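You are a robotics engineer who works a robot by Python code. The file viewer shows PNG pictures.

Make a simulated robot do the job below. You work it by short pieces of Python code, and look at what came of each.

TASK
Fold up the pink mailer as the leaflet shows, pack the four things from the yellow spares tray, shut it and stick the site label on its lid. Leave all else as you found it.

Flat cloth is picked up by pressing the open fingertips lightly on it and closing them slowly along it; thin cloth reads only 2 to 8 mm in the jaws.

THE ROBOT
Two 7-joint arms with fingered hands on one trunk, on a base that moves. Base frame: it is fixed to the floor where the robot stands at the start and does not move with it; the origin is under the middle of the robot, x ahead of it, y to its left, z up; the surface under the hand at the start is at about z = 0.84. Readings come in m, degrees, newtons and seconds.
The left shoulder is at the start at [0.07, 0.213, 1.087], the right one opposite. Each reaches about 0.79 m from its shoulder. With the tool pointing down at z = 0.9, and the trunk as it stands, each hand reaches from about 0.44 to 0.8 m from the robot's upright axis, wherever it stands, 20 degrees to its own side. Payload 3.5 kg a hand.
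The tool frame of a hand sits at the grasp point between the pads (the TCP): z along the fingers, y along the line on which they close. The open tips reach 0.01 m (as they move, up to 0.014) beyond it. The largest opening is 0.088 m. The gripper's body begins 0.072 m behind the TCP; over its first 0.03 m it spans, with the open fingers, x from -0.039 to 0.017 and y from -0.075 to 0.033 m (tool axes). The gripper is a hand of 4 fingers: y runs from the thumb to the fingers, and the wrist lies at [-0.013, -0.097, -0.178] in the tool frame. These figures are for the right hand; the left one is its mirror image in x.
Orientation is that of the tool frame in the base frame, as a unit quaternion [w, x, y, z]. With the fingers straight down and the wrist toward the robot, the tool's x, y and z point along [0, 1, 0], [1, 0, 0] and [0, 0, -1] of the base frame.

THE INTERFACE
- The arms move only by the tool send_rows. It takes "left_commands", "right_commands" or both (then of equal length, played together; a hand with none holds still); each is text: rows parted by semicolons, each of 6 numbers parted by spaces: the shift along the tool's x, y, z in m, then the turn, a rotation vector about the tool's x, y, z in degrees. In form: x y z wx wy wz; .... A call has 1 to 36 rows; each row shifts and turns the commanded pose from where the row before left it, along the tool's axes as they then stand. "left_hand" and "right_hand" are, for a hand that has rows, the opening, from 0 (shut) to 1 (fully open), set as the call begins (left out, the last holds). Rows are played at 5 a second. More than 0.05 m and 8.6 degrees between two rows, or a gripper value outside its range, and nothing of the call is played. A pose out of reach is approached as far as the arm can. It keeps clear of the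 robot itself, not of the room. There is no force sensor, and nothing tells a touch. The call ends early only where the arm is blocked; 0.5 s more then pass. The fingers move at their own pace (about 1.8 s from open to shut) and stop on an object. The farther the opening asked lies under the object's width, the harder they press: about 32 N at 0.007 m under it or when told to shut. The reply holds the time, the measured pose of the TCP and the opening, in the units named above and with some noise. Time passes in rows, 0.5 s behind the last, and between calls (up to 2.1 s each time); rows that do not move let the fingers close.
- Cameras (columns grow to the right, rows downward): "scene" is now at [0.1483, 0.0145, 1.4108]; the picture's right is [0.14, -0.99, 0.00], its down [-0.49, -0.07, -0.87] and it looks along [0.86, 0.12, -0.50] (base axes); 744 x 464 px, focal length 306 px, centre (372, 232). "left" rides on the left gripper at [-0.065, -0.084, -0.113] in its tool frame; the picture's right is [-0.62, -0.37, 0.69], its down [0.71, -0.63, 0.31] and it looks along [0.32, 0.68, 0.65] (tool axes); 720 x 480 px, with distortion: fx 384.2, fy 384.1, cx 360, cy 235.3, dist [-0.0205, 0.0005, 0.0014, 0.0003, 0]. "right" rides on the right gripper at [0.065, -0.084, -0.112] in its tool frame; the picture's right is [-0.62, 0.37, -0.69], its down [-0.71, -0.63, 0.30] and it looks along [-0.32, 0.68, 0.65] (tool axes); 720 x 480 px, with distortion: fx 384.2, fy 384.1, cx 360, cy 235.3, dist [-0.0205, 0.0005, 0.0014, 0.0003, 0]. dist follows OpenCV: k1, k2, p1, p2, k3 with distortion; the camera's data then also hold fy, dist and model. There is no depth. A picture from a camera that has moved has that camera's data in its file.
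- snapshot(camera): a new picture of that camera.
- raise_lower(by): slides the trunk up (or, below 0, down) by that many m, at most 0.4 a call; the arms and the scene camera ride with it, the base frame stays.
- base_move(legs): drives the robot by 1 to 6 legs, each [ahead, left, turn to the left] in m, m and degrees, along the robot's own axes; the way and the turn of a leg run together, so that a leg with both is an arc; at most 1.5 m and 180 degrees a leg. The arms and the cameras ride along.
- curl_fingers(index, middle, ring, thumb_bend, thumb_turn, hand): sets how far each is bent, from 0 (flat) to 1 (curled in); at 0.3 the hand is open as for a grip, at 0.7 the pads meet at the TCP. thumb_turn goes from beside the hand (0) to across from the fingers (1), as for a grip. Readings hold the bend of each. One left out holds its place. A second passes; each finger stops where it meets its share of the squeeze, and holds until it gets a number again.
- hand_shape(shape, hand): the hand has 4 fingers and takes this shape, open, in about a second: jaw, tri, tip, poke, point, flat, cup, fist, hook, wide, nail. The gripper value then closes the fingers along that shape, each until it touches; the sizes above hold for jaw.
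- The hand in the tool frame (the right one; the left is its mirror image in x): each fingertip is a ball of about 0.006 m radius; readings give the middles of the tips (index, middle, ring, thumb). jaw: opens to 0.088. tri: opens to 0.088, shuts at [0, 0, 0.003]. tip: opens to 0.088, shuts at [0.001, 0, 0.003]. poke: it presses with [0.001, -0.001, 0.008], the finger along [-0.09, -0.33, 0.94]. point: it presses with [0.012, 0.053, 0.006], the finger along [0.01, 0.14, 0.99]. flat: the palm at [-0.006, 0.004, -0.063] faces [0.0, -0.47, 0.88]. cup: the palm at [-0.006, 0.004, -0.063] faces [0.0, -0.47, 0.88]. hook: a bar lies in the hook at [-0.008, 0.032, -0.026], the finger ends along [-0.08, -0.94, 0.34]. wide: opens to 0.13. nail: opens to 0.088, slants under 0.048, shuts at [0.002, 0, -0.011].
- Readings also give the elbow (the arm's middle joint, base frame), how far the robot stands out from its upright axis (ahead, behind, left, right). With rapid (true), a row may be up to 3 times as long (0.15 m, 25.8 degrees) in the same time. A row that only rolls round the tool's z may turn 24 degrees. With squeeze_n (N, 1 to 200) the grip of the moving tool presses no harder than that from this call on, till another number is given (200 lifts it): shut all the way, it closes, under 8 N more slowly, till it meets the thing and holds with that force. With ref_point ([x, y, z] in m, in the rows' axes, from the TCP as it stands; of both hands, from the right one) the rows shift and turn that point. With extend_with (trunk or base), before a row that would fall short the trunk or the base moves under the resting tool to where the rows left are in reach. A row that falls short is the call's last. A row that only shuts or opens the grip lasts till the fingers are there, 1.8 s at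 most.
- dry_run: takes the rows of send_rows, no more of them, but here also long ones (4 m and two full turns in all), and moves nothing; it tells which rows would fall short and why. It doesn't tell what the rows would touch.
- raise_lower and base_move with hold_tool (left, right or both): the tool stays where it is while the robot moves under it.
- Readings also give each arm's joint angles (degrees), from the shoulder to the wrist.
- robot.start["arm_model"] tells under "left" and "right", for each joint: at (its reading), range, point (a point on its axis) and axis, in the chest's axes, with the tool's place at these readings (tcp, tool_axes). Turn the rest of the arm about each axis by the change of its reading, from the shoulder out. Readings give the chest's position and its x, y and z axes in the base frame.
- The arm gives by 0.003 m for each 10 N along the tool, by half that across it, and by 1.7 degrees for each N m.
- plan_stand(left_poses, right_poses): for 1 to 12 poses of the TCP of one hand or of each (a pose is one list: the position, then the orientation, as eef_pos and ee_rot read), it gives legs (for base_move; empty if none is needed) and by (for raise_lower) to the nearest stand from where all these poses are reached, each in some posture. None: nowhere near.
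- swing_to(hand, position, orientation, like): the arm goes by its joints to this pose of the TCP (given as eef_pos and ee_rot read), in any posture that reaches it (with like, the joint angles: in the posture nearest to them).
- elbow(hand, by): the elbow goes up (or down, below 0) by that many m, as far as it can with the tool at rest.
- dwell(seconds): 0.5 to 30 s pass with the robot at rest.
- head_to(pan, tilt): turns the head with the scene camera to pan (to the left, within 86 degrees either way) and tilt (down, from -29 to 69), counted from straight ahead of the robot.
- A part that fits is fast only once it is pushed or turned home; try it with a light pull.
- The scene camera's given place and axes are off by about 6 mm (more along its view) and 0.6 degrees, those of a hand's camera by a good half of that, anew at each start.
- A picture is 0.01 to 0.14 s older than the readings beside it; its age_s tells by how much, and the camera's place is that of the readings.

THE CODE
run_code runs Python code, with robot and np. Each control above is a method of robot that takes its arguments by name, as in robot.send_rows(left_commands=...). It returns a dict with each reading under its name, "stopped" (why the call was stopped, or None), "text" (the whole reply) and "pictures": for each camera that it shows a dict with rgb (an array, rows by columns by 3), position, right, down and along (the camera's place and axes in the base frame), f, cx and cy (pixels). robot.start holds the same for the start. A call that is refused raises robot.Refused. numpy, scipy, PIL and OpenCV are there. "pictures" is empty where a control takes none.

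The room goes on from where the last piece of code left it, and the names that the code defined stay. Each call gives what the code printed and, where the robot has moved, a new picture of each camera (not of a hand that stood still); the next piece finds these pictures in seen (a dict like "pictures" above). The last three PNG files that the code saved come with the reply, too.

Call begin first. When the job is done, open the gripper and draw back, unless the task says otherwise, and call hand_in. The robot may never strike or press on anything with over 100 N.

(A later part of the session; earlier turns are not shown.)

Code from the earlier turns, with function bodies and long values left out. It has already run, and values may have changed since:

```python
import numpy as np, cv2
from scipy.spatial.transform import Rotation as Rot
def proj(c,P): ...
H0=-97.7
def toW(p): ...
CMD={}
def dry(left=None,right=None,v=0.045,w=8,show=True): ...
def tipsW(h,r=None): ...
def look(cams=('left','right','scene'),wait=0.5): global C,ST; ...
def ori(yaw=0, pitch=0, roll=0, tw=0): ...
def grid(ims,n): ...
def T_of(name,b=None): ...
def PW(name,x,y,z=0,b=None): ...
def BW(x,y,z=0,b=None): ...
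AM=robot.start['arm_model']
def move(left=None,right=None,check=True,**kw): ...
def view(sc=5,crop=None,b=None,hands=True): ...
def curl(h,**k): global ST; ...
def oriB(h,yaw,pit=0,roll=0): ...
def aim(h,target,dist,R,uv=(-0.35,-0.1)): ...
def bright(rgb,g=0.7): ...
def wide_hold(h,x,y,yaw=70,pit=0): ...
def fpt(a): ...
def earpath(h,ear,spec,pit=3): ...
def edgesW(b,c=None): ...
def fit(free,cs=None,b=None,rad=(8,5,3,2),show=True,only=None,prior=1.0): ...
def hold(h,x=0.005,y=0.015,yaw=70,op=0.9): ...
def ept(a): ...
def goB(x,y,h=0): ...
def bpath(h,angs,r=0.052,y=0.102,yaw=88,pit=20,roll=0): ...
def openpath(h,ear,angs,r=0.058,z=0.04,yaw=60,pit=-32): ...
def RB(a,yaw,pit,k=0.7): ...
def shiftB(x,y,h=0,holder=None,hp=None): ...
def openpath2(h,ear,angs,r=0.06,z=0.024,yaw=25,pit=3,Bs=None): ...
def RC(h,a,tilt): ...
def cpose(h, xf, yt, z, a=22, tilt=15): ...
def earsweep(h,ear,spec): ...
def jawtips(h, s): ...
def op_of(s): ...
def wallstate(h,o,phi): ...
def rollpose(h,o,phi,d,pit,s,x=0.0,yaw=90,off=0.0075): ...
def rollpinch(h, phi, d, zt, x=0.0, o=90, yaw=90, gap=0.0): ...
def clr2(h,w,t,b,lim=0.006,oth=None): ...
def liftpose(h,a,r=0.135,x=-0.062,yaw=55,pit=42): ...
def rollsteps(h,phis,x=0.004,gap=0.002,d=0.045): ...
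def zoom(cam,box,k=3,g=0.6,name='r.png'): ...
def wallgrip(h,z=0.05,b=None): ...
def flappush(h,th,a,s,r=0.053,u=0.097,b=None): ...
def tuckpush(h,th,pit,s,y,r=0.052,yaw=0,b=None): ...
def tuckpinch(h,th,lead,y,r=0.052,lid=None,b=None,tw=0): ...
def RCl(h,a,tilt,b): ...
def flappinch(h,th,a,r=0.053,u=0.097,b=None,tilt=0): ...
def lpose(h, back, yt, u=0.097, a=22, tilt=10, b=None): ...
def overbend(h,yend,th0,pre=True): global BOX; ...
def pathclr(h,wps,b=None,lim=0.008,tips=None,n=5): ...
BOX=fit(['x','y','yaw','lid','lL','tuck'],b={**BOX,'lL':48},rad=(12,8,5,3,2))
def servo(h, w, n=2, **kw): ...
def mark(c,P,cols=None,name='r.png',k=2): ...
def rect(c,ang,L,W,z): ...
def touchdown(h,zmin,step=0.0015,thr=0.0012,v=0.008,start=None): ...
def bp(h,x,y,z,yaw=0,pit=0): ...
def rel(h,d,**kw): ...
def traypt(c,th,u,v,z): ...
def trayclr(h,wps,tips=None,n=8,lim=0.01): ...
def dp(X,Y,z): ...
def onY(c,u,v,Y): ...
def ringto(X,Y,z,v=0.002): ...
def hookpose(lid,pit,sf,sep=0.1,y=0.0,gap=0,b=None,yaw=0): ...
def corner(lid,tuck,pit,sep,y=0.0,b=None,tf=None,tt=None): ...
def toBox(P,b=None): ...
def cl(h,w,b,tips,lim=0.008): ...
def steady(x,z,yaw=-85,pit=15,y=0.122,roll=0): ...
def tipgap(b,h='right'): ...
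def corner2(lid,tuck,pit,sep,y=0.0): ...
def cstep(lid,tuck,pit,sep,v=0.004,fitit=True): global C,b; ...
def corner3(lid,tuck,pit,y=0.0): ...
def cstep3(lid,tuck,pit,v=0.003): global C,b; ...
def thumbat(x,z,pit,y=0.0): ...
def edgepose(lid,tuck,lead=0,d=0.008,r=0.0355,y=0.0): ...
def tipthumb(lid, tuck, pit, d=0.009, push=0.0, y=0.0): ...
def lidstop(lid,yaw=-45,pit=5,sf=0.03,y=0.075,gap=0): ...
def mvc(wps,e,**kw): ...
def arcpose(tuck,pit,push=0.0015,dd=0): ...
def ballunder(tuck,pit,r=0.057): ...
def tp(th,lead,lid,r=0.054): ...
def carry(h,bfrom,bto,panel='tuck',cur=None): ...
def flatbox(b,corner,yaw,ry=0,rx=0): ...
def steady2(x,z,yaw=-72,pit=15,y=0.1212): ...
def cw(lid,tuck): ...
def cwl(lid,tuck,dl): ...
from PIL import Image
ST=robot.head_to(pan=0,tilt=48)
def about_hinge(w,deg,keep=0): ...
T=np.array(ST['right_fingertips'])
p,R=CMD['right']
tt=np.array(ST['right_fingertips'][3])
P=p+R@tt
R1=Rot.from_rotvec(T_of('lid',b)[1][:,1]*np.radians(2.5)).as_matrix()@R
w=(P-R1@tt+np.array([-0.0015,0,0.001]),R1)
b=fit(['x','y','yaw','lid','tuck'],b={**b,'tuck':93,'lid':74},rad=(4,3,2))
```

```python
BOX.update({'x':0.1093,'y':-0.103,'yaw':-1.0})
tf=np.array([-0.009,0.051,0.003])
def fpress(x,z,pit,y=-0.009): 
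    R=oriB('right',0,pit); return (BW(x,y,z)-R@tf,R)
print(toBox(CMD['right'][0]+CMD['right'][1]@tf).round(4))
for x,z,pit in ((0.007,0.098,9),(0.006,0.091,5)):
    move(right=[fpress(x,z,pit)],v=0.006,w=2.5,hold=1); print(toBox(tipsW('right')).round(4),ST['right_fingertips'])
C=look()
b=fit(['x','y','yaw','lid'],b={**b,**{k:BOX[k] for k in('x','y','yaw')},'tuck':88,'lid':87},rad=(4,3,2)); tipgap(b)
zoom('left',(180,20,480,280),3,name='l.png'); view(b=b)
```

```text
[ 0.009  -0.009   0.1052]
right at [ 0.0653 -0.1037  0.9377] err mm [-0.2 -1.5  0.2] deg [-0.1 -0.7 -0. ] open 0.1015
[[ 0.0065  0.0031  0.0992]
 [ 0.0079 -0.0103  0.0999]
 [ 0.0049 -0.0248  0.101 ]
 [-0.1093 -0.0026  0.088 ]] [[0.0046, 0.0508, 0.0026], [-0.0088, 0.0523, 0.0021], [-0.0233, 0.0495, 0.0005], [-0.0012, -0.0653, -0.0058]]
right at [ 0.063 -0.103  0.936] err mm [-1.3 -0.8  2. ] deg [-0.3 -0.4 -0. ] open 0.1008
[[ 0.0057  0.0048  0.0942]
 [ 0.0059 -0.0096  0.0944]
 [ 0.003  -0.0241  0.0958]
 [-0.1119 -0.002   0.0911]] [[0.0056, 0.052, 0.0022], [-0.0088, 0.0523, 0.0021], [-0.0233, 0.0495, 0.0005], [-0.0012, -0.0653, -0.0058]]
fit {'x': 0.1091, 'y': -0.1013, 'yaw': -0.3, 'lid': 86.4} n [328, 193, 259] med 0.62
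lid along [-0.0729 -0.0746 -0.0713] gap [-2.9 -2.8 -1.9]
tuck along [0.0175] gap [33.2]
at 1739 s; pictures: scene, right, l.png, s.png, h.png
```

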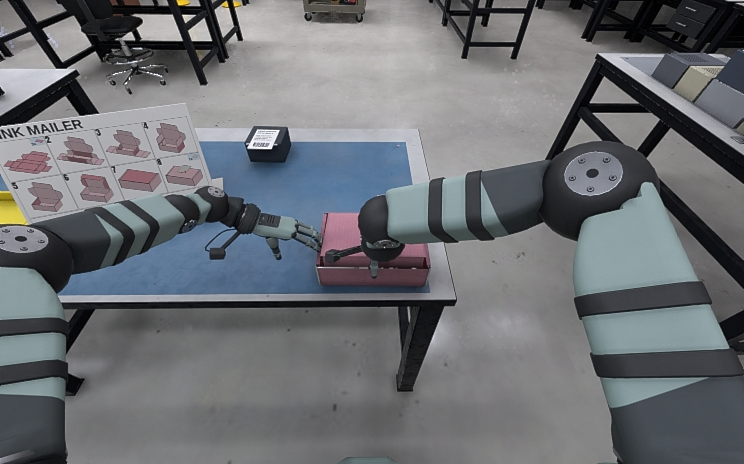

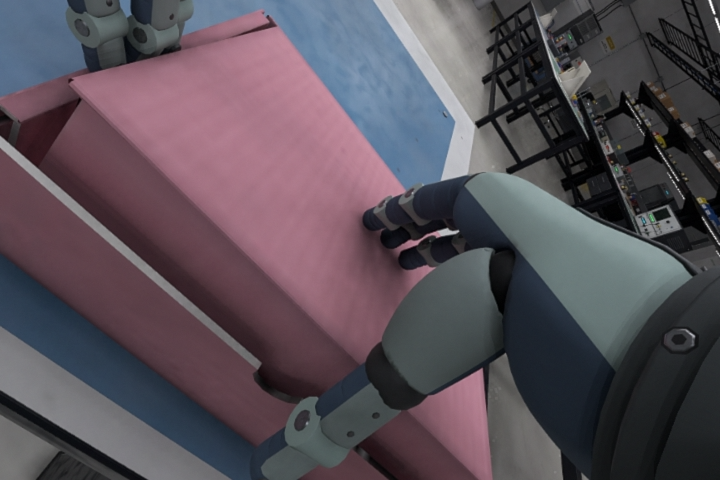

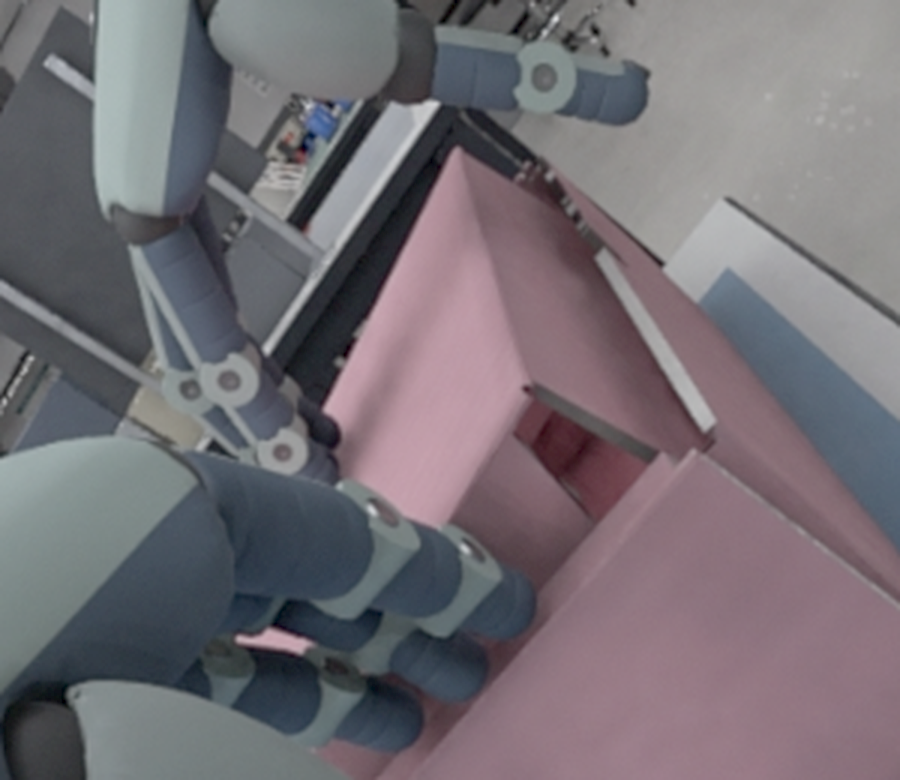

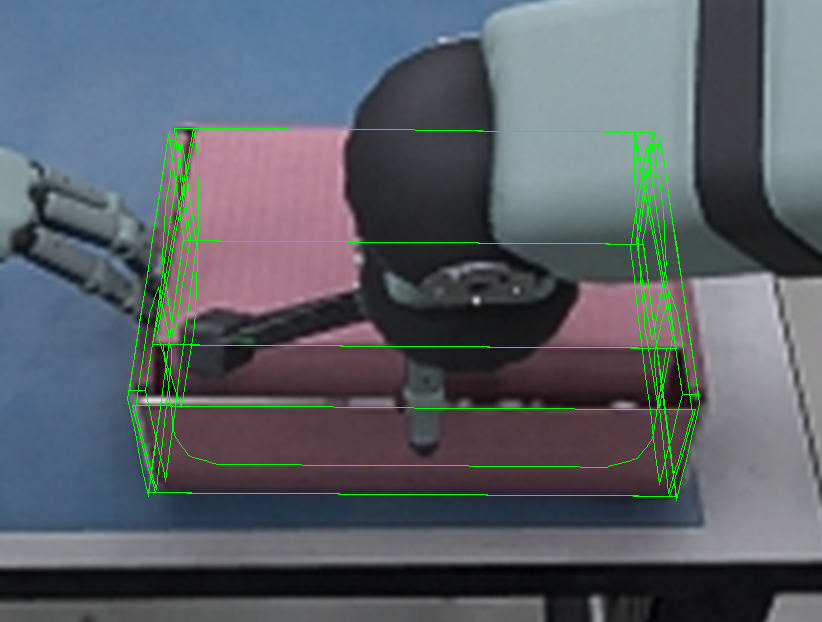

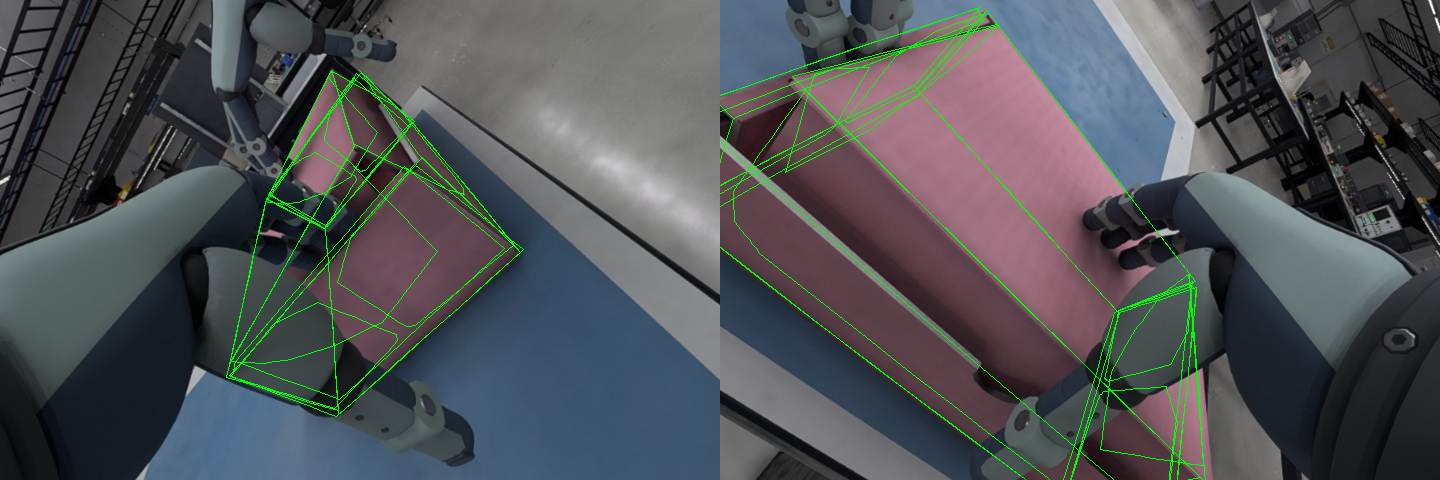

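```python
for x,z,pit in ((0.005,0.087,4),(0.005,0.084,3),(0.005,0.081,3)):
    move(right=[fpress(x,z,pit)],v=0.004,w=2.5,hold=1); print(toBox(tipsW('right'))[:3].round(4).tolist(),ST['right_fingertips'])
C=look()
b=fit(['x','y','yaw','lid'],b={**b,'tuck':85,'lid':94},rad=(4,3,2)); tipgap(b)
zoom('left',(180,20,480,280),3,name='l.png'); view(b=b)
```

```text
right at [ 0.0616 -0.1029  0.9324] err mm [-1.6 -0.7  1.5] deg [ 0.1 -0.2 -0. ] open 0.1007
[[0.0024, 0.0053, 0.0893], [0.0047, -0.0095, 0.0897], [0.0017, -0.024, 0.091]] [[0.006, 0.05, 0.0023], [-0.0088, 0.0523, 0.0021], [-0.0233, 0.0495, 0.0005], [-0.0012, -0.0653, -0.0058]]
right at [ 0.0623 -0.1032  0.9294] err mm [-0.9 -1.   0.6] deg [-0.1 -0.5 -0.1] open 0.1007
[[0.0031, 0.0049, 0.0856], [0.0053, -0.0099, 0.086], [0.0024, -0.0244, 0.0874]] [[0.006, 0.05, 0.0023], [-0.0088, 0.0523, 0.0021], [-0.0233, 0.0495, 0.0005], [-0.0012, -0.0653, -0.0058]]
right at [ 0.0628 -0.1023  0.9266] err mm [-0.4 -0.1  0.8] deg [ 0.  -0.4 -0.1] open 0.1007
[[0.0035, 0.0058, 0.0828], [0.0058, -0.009, 0.0831], [0.0029, -0.0235, 0.0846]] [[0.006, 0.05, 0.0023], [-0.0088, 0.0523, 0.0021], [-0.0233, 0.0495, 0.0005], [-0.0012, -0.0653, -0.0058]]
fit {'x': 0.1093, 'y': -0.1013, 'yaw': -0.5, 'lid': 94.7} n [310, 237, 280] med 0.86
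lid along [-0.0738 -0.0759 -0.0728] gap [-2.9 -2.6 -1.2]
tuck along [-0.0015] gap [34.7]
at 1742 s; pictures: scene, right, l.png, s.png, h.png
```

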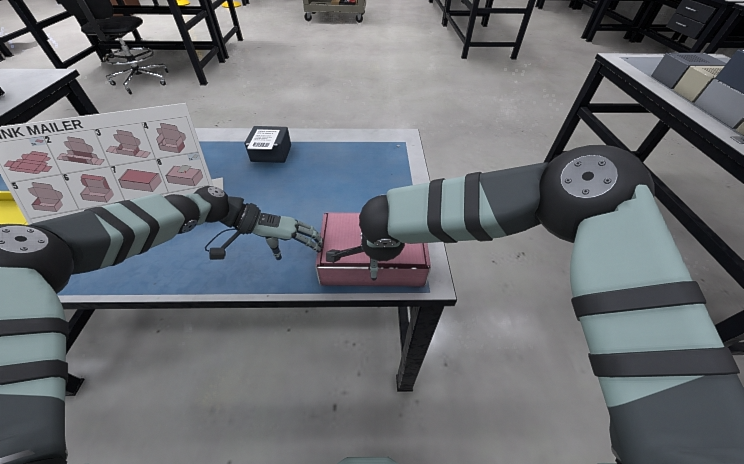

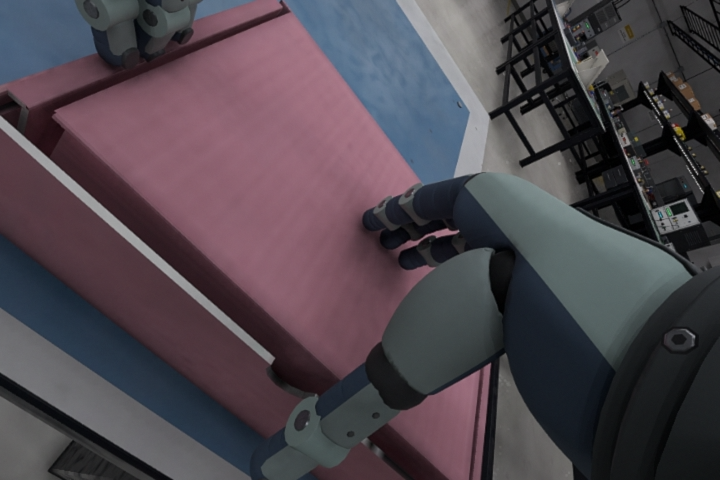

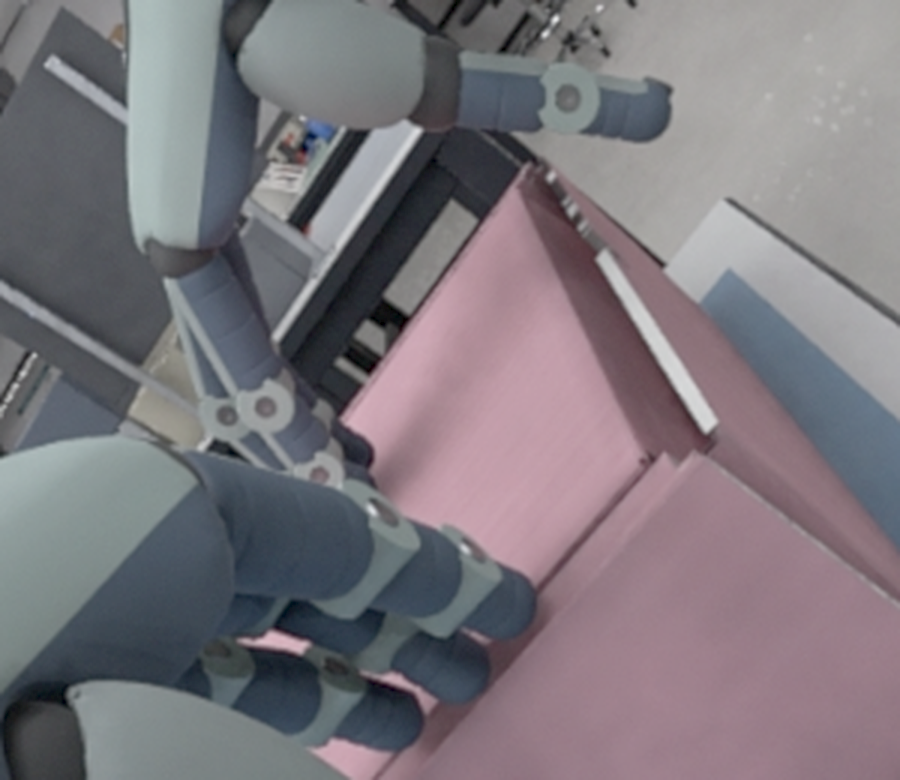

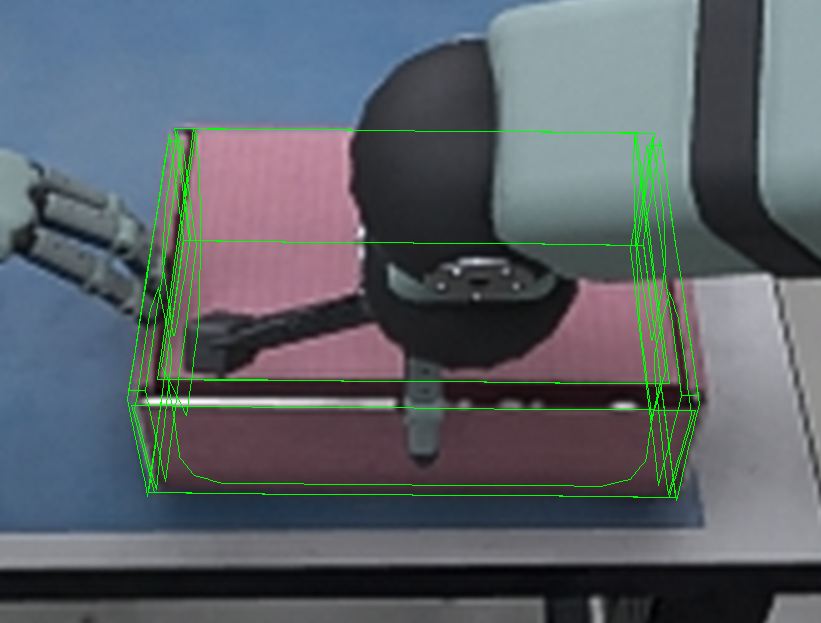

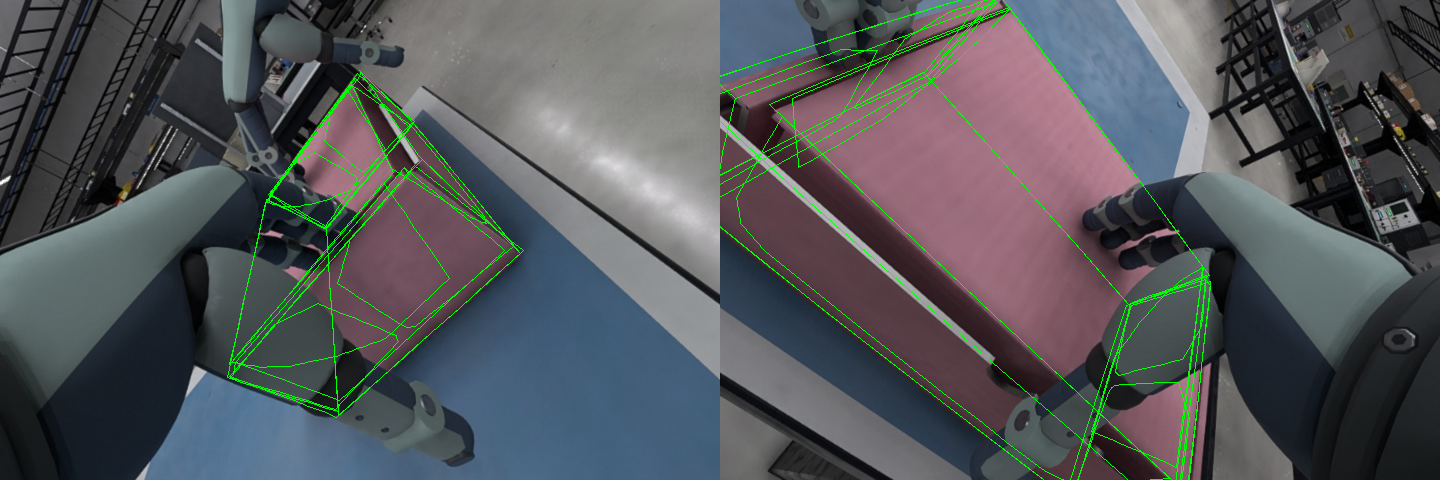

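```python
for x,z,pit in ((0.004,0.079,3),(0.003,0.0775,3)):
    move(right=[fpress(x,z,pit)],v=0.003,w=2.5,hold=2); print(toBox(tipsW('right'))[:3].round(4).tolist(),ST['right_fingertips'])
C=look()
b=fit(['x','y','yaw','lid'],b={**b,'tuck':85,'lid':96},rad=(4,3,2)); tipgap(b)
l1=zoom('left',(280,40,480,240),3,name=None)
move(right=[fpress(0.003,0.086,3)],v=0.003,hold=1)
move(right=[fpress(0.003,0.105,3)],v=0.008,hold=1)
ST=robot.dwell(seconds=2)
C=look()
b=fit(['x','y','yaw','lid'],b={**b,'tuck':85,'lid':93},rad=(5,3,2)); tipgap(b)
grid([l1,zoom('left',(280,40,480,240),3,name=None)],2).save('l.png'); view(b=b)
```

```text
right at [ 0.062  -0.1024  0.9242] err mm [-0.2 -0.2  0.4] deg [ 0.  -0.4 -0.1] open 0.1007
[[0.0027, 0.0056, 0.0804], [0.005, -0.0092, 0.0807], [0.0021, -0.0237, 0.0822]] [[0.006, 0.05, 0.0023], [-0.0088, 0.0523, 0.0021], [-0.0233, 0.0495, 0.0005], [-0.0012, -0.0653, -0.0058]]
right at [ 0.0615 -0.1031  0.923 ] err mm [ 0.2 -0.9  0.7] deg [ 0.  -0.6 -0.1] open 0.1007
[[0.0022, 0.005, 0.0793], [0.0045, -0.0098, 0.0796], [0.0016, -0.0243, 0.0811]] [[0.006, 0.05, 0.0023], [-0.0088, 0.0523, 0.0021], [-0.0233, 0.0495, 0.0005], [-0.0012, -0.0653, -0.0058]]
fit {'x': 0.1091, 'y': -0.101, 'yaw': -0.3, 'lid': 97.0} n [301, 234, 242] med 0.86
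lid along [-0.073 -0.075 -0.072] gap [-3.1 -2.8 -1.3]
tuck along [-0.0056] gap [35.8]
right at [ 0.0609 -0.1031  0.9309] err mm [-0.4 -0.9  0.1] deg [-0.1 -0.2 -0.1] open 0.0959
right at [ 0.061  -0.1029  0.949 ] err mm [-0.2 -0.8 -0.8] deg [-0.1 -0.2 -0.1] open 0.096
fit {'x': 0.1101, 'y': -0.1012, 'yaw': -0.6, 'lid': 97.0} n [320, 245, 293] med 0.92
lid along [-0.0722 -0.0729 -0.0714] gap [22.6 22.  24.5]
tuck along [-0.0297] gap [33.5]
at 1749 s; pictures: scene, right, l.png, s.png, h.png
```

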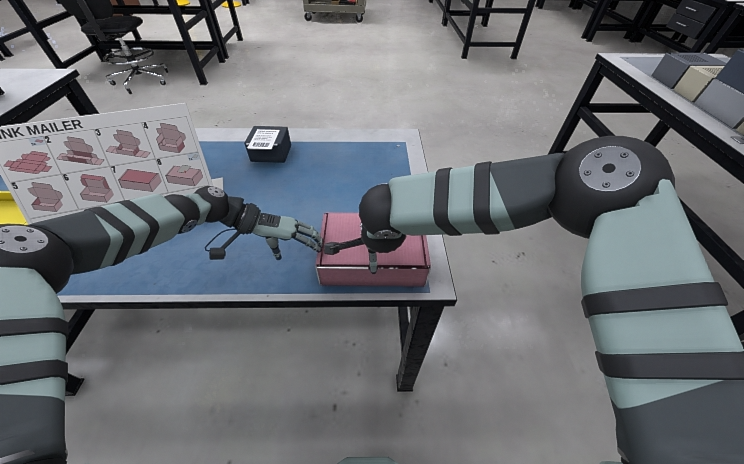

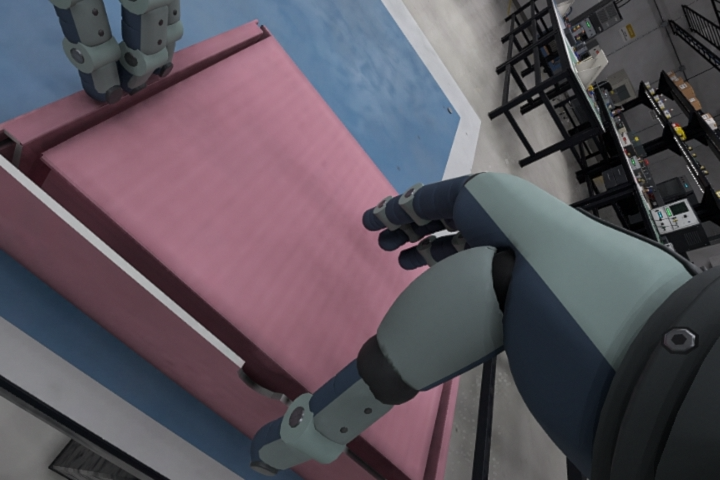

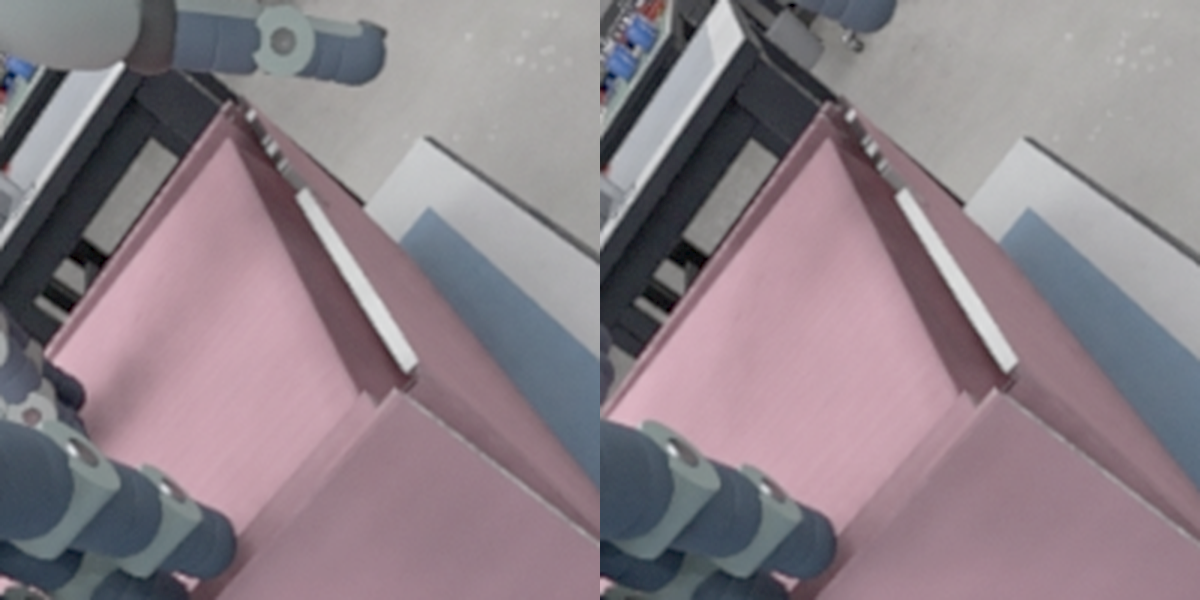

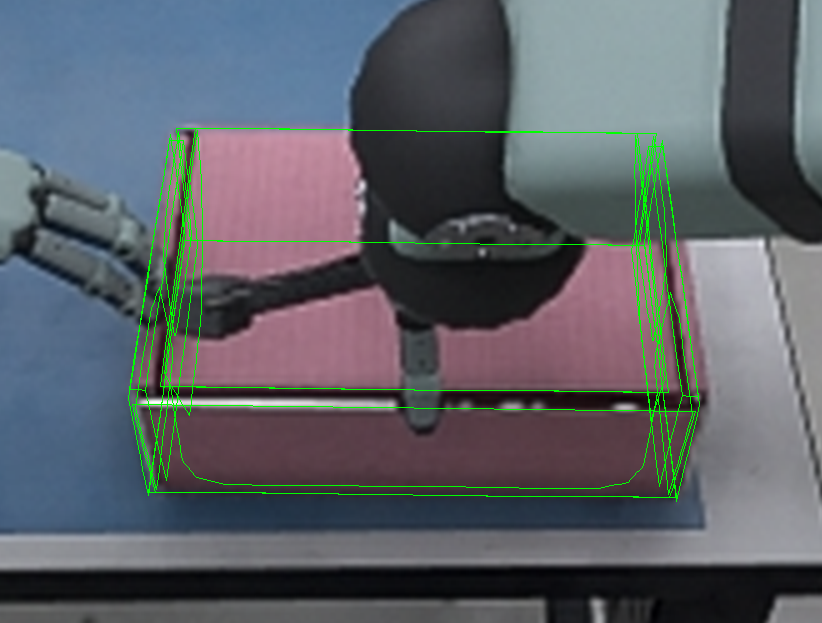

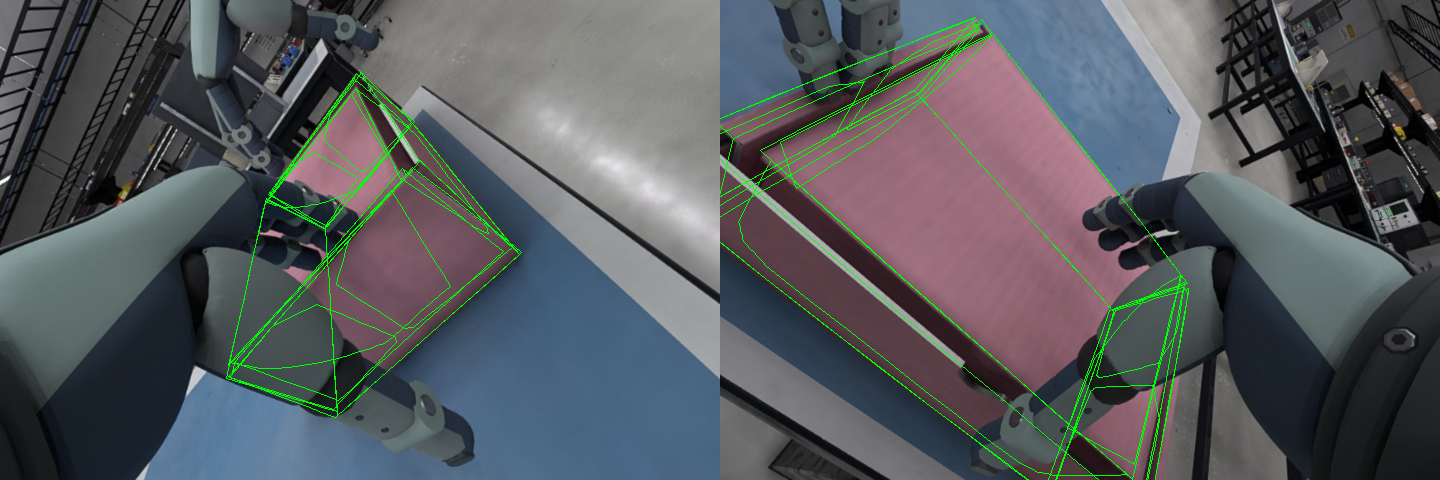

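```python
p,R=CMD['left']
move(left=[(p+np.array([0,0,0.014]),R),(p+np.array([-0.01,0.04,0.07]),R)],v=0.015)
move(right=[bp('right',-0.05,-0.03,0.16,0,0),bp('right',0.0,-0.12,0.24,0,0)],rh=0.98,v=0.03)
ST=robot.dwell(seconds=2)
C=look()
b=fit(['x','y','yaw','lid','B','F'],b={**b,'tuck':83},rad=(4,3,2)); view(b=b); zoom('scene',(300,195,450,300),8,g=0.8,name='l.png')
```

```text
left at [0.0639 0.1069 0.9811] err mm [0.7 1.1 0.1] deg [-0.   0.   0.2] open 0.0856
right at [ 0.1046 -0.2225  1.0826] err mm [-2.7  0.5 -1.9] deg [-0.2 -0.2 -0. ] open 0.0809
fit {'x': 0.109, 'y': -0.1025, 'yaw': -0.3, 'lid': 96.9, 'B': 85.3, 'F': 86.4} n [370, 200, 531] med 0.84
at 1755 s; pictures: scene, right, left, s.png, h.png, l.png
```

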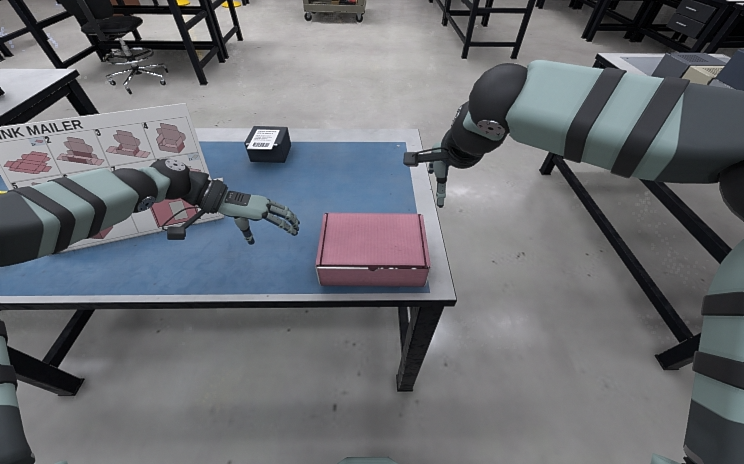

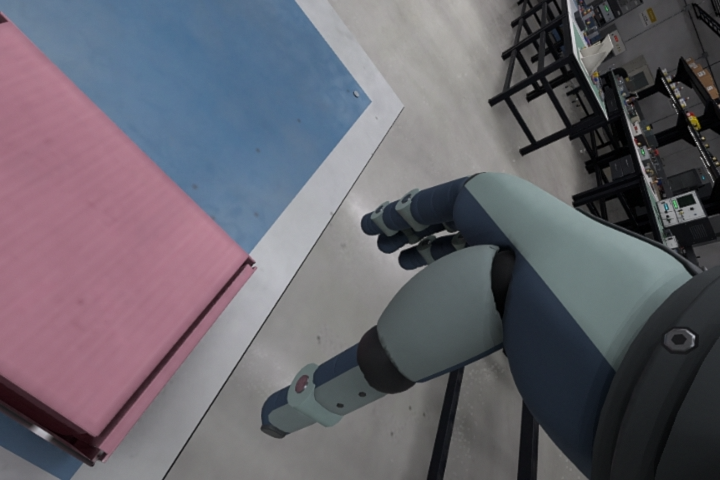

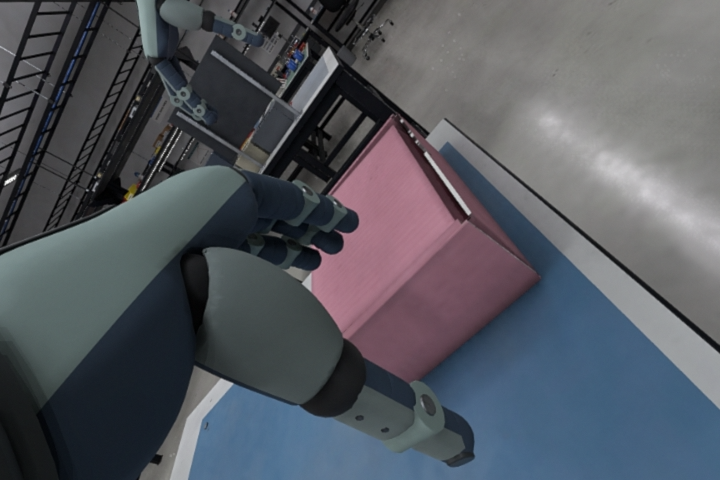

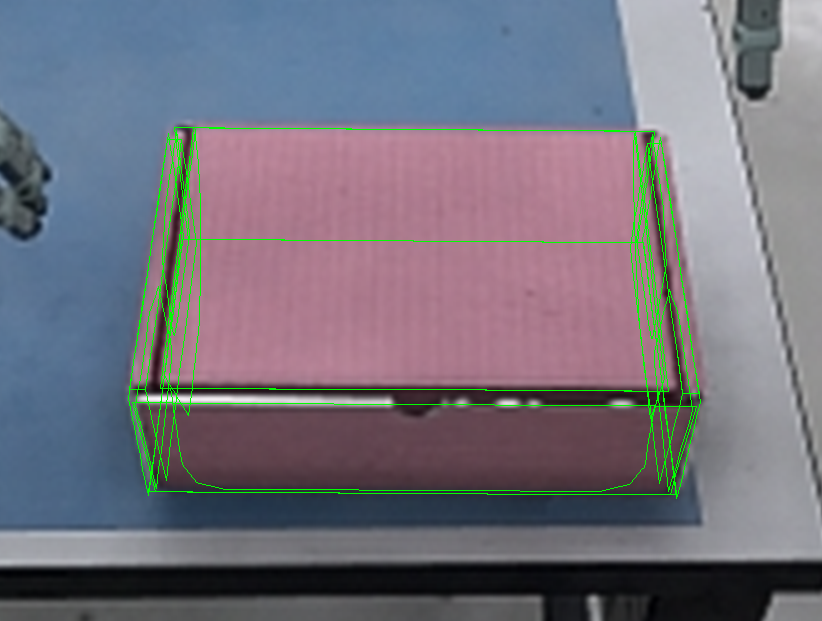

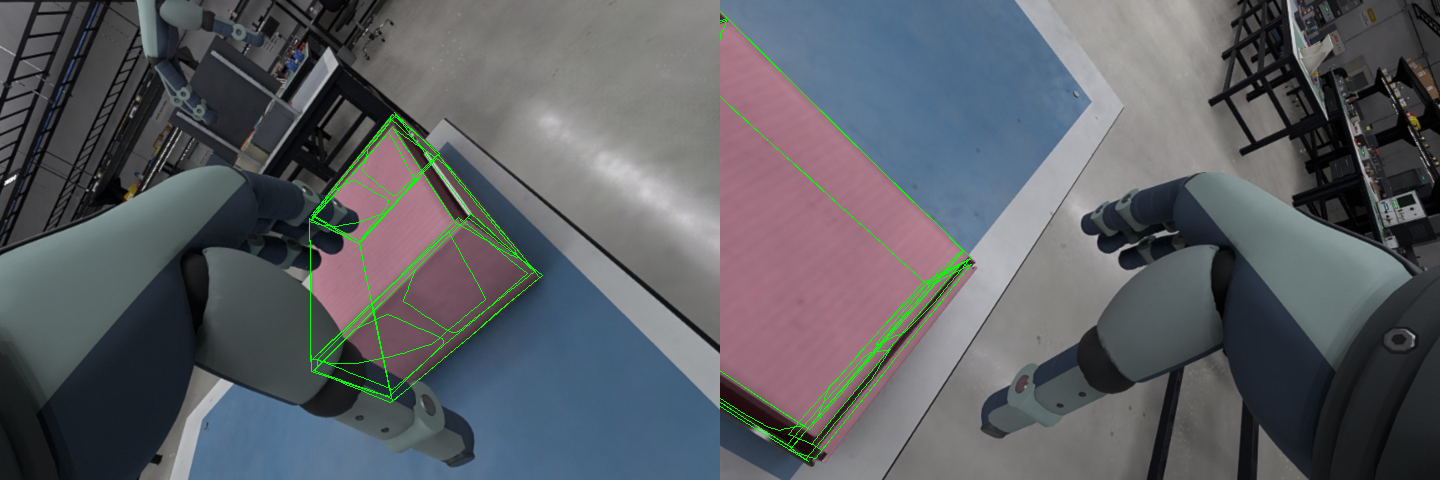

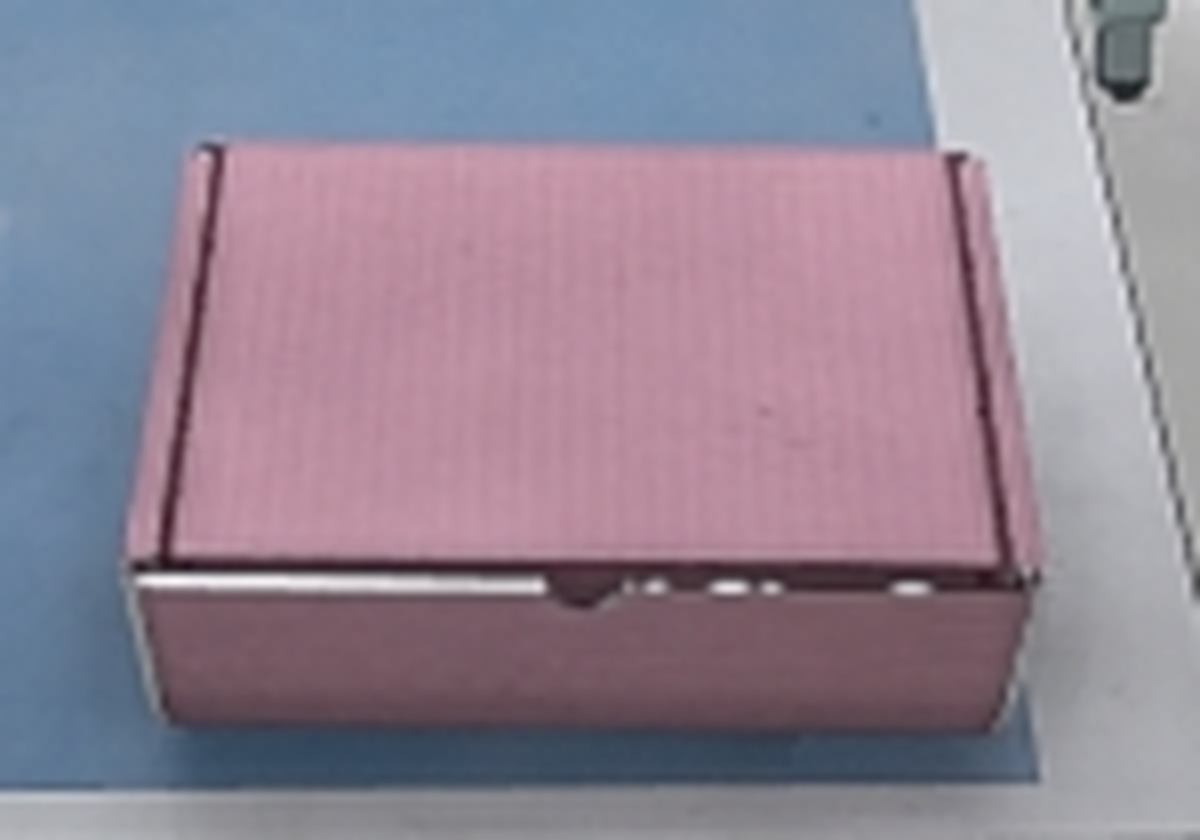

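```python
BOX.update(b); BOXshut=dict(b)
print(AM['right']['range'],AM['left']['range'])
print(toW([0,0,0]),H0)
print({k:v for k,v in ST.items() if 'stand' in k or 'out' in k})
wl=[(np.array([-0.02,0.16,1.10]),ori(-60,10)),(np.array([-0.12,0.22,1.12]),ori(-20,10))]
dry(left=wl)
```

```text
[[-66.0, 170.0], [-23.0, 147.0], [-147.0, 147.0], [2.0, 144.0], [-84.0, 84.0], [-115.0, 115.0], [-172.0, 172.0]] [[-66.0, 170.0], [-23.0, 147.0], [-147.0, 147.0], [2.0, 144.0], [-84.0, 84.0], [-115.0, 115.0], [-172.0, 172.0]]
[ 0.6415 -0.6398  0.    ] -97.7
{'stands out': [0.661, 0.265, 0.473, 0.376]}
every row is in reach
left fingertips at the last pose, as now bent (base frame): [[0.927, 0.598, 1.127], [0.939, 0.591, 1.126], [0.951, 0.584, 1.129], [0.978, 0.684, 1.111]]
at 1755 s; pictures: scene
```

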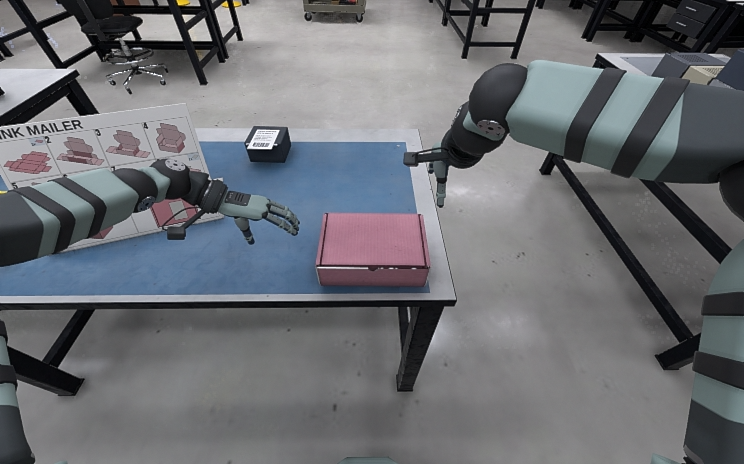

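```python
move(left=wl,v=0.04)
tgt=np.array([0.245,0.43,0.90])
for yaw,pit,dist in ((20,25,0.26),(30,30,0.26),(10,25,0.26),(20,35,0.26)):
    w=aim('left',tgt,dist,ori(yaw,pit),uv=(-0.3,-0.2)); print(yaw,pit,w[0].round(3),trayclr('left',[w]),dry(left=[w],show=False)['text'][:60])
```

```text
left at [-0.12    0.2196  1.1193] err mm [-0.  -0.4 -0.7] deg [-0.2 -0.1  0.3] open 0.0856
20 25 [0.115 0.454 0.938] {} every row is in reach
left fingertips at the last pose, as n
30 30 [0.11  0.43  0.928] {} every row is in reach
left fingertips at the last pose, as n
10 25 [0.121 0.476 0.938] {} every row is in reach
left fingertips at the last pose, as n
20 35 [0.11  0.452 0.918] {} every row is in reach
left fingertips at the last pose, as n
at 1758 s; pictures: scene, left
```

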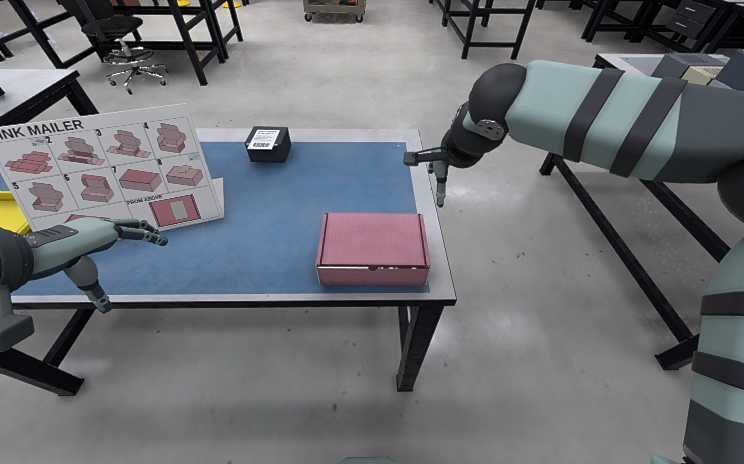

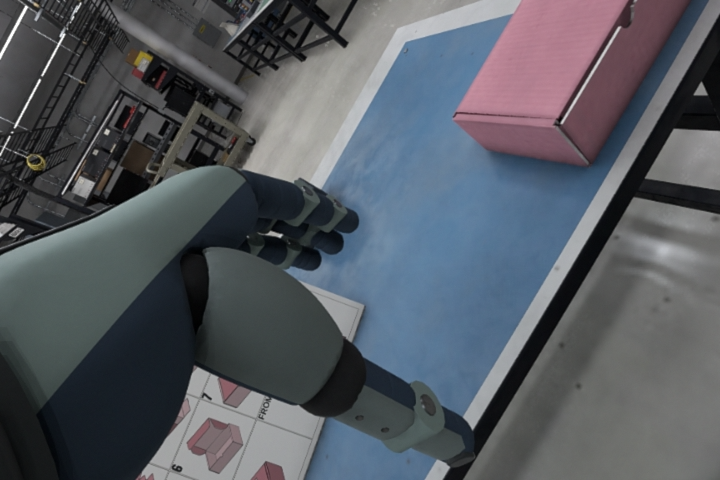

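```python
w=aim('left',np.array([0.245,0.43,0.915]),0.31,ori(25,22),uv=(-0.3,-0.15)); print(w[0],trayclr('left',[w]))
move(left=[w],v=0.04)
C=look()
c=C['left']
a=np.array([0.128,0.725,0.842]); e=np.array([0.128,-0.399,0]); e/=np.linalg.norm(e); nb=np.array([-e[1],e[0],0]); up=np.array([0,0,1.])*np.cos(np.radians(15))+nb*np.sin(np.radians(15))
def rect(c,o,ex,ey,x0,x1,y0,y1,res):
    X,Y=np.meshgrid(np.arange(x0,x1,res),np.arange(y1,y0,-res))
    u=proj(c,o+X.ravel()[:,None]*ex+Y.ravel()[:,None]*ey).astype(np.float32)
    return Image.fromarray(cv2.remap(c['rgb'],u[:,0].reshape(X.shape),u[:,1].reshape(X.shape),cv2.INTER_CUBIC))
rect(c,a,e,up,0.0,0.44,-0.01,0.29,0.0003).save('r.png')
```

```text
[0.0836 0.4175 0.9905] {}
left at [0.0823 0.4185 0.9897] err mm [-1.3  1.  -0.8] deg [-0.2 -0.2  0.1] open 0.0856
at 1761 s; pictures: scene, left, r.png
```

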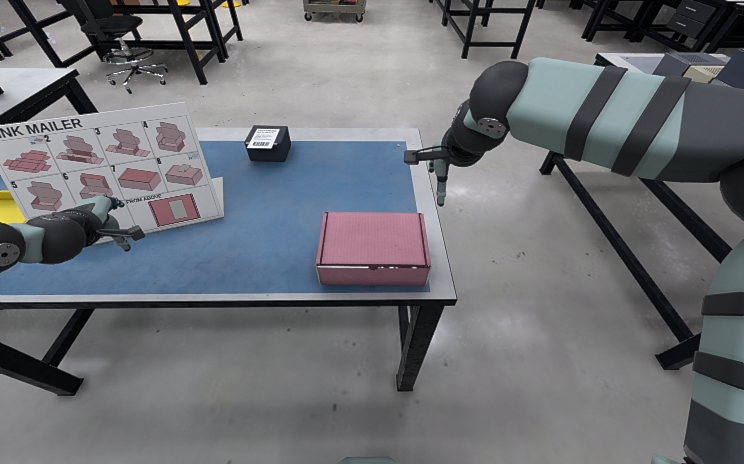

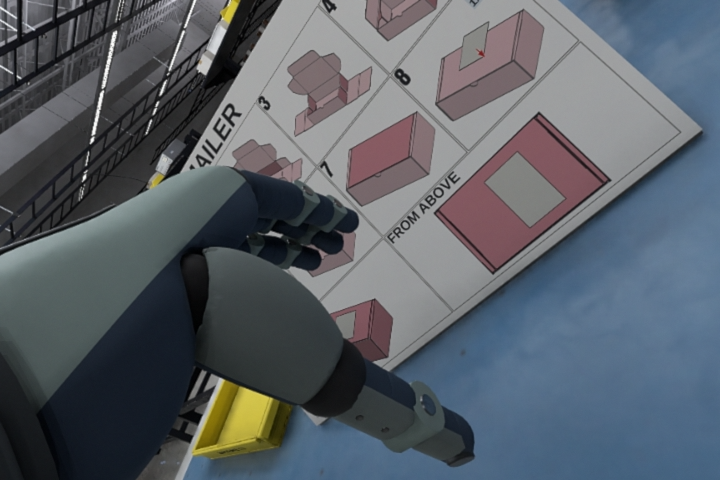

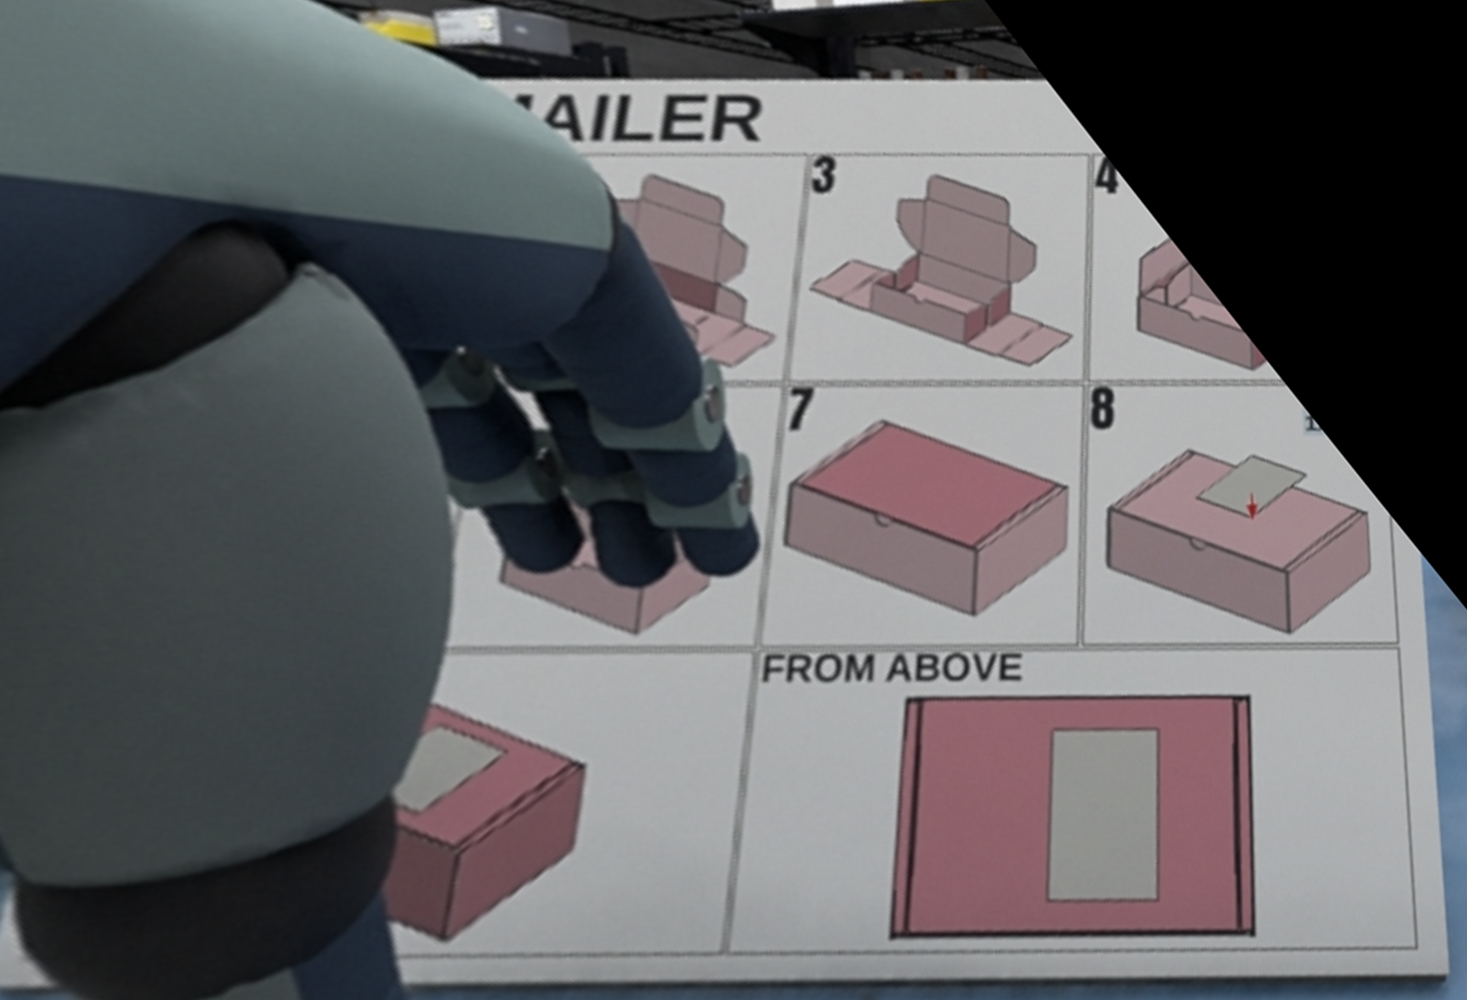

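```python
Hh=cv2.getPerspectiveTransform(np.float32([(907,697),(1250,696),(1255,935),(891,938)]),np.float32([(0.080,0.127),(0.080,-0.127),(-0.080,-0.127),(-0.080,0.127)]))
print(cv2.perspectiveTransform(np.float32([[(1053,729),(1158,729),(1158,899),(1047,900)]]),Hh).round(4))
w=aim('left',np.array([0.185,0.60,0.90]),0.29,ori(25,22),uv=(-0.3,-0.15)); print(w[0],trayclr('left',[w]))
move(left=[w],v=0.04)
C=look(); c=C['left']
rect(c,a,e,up,0.0,0.30,-0.01,0.2,0.0002).save('r.png')
```

```text
[[[ 0.0573  0.0187]
  [ 0.057  -0.0586]
  [-0.0566 -0.0588]
  [-0.0567  0.0194]]]
[0.0392 0.5953 0.9659] {}
left at [0.037  0.5962 0.9659] err mm [-2.2  0.9  0. ] deg [-0.3 -0.2 -0. ] open 0.0856
at 1763 s; pictures: scene, left, r.png
```

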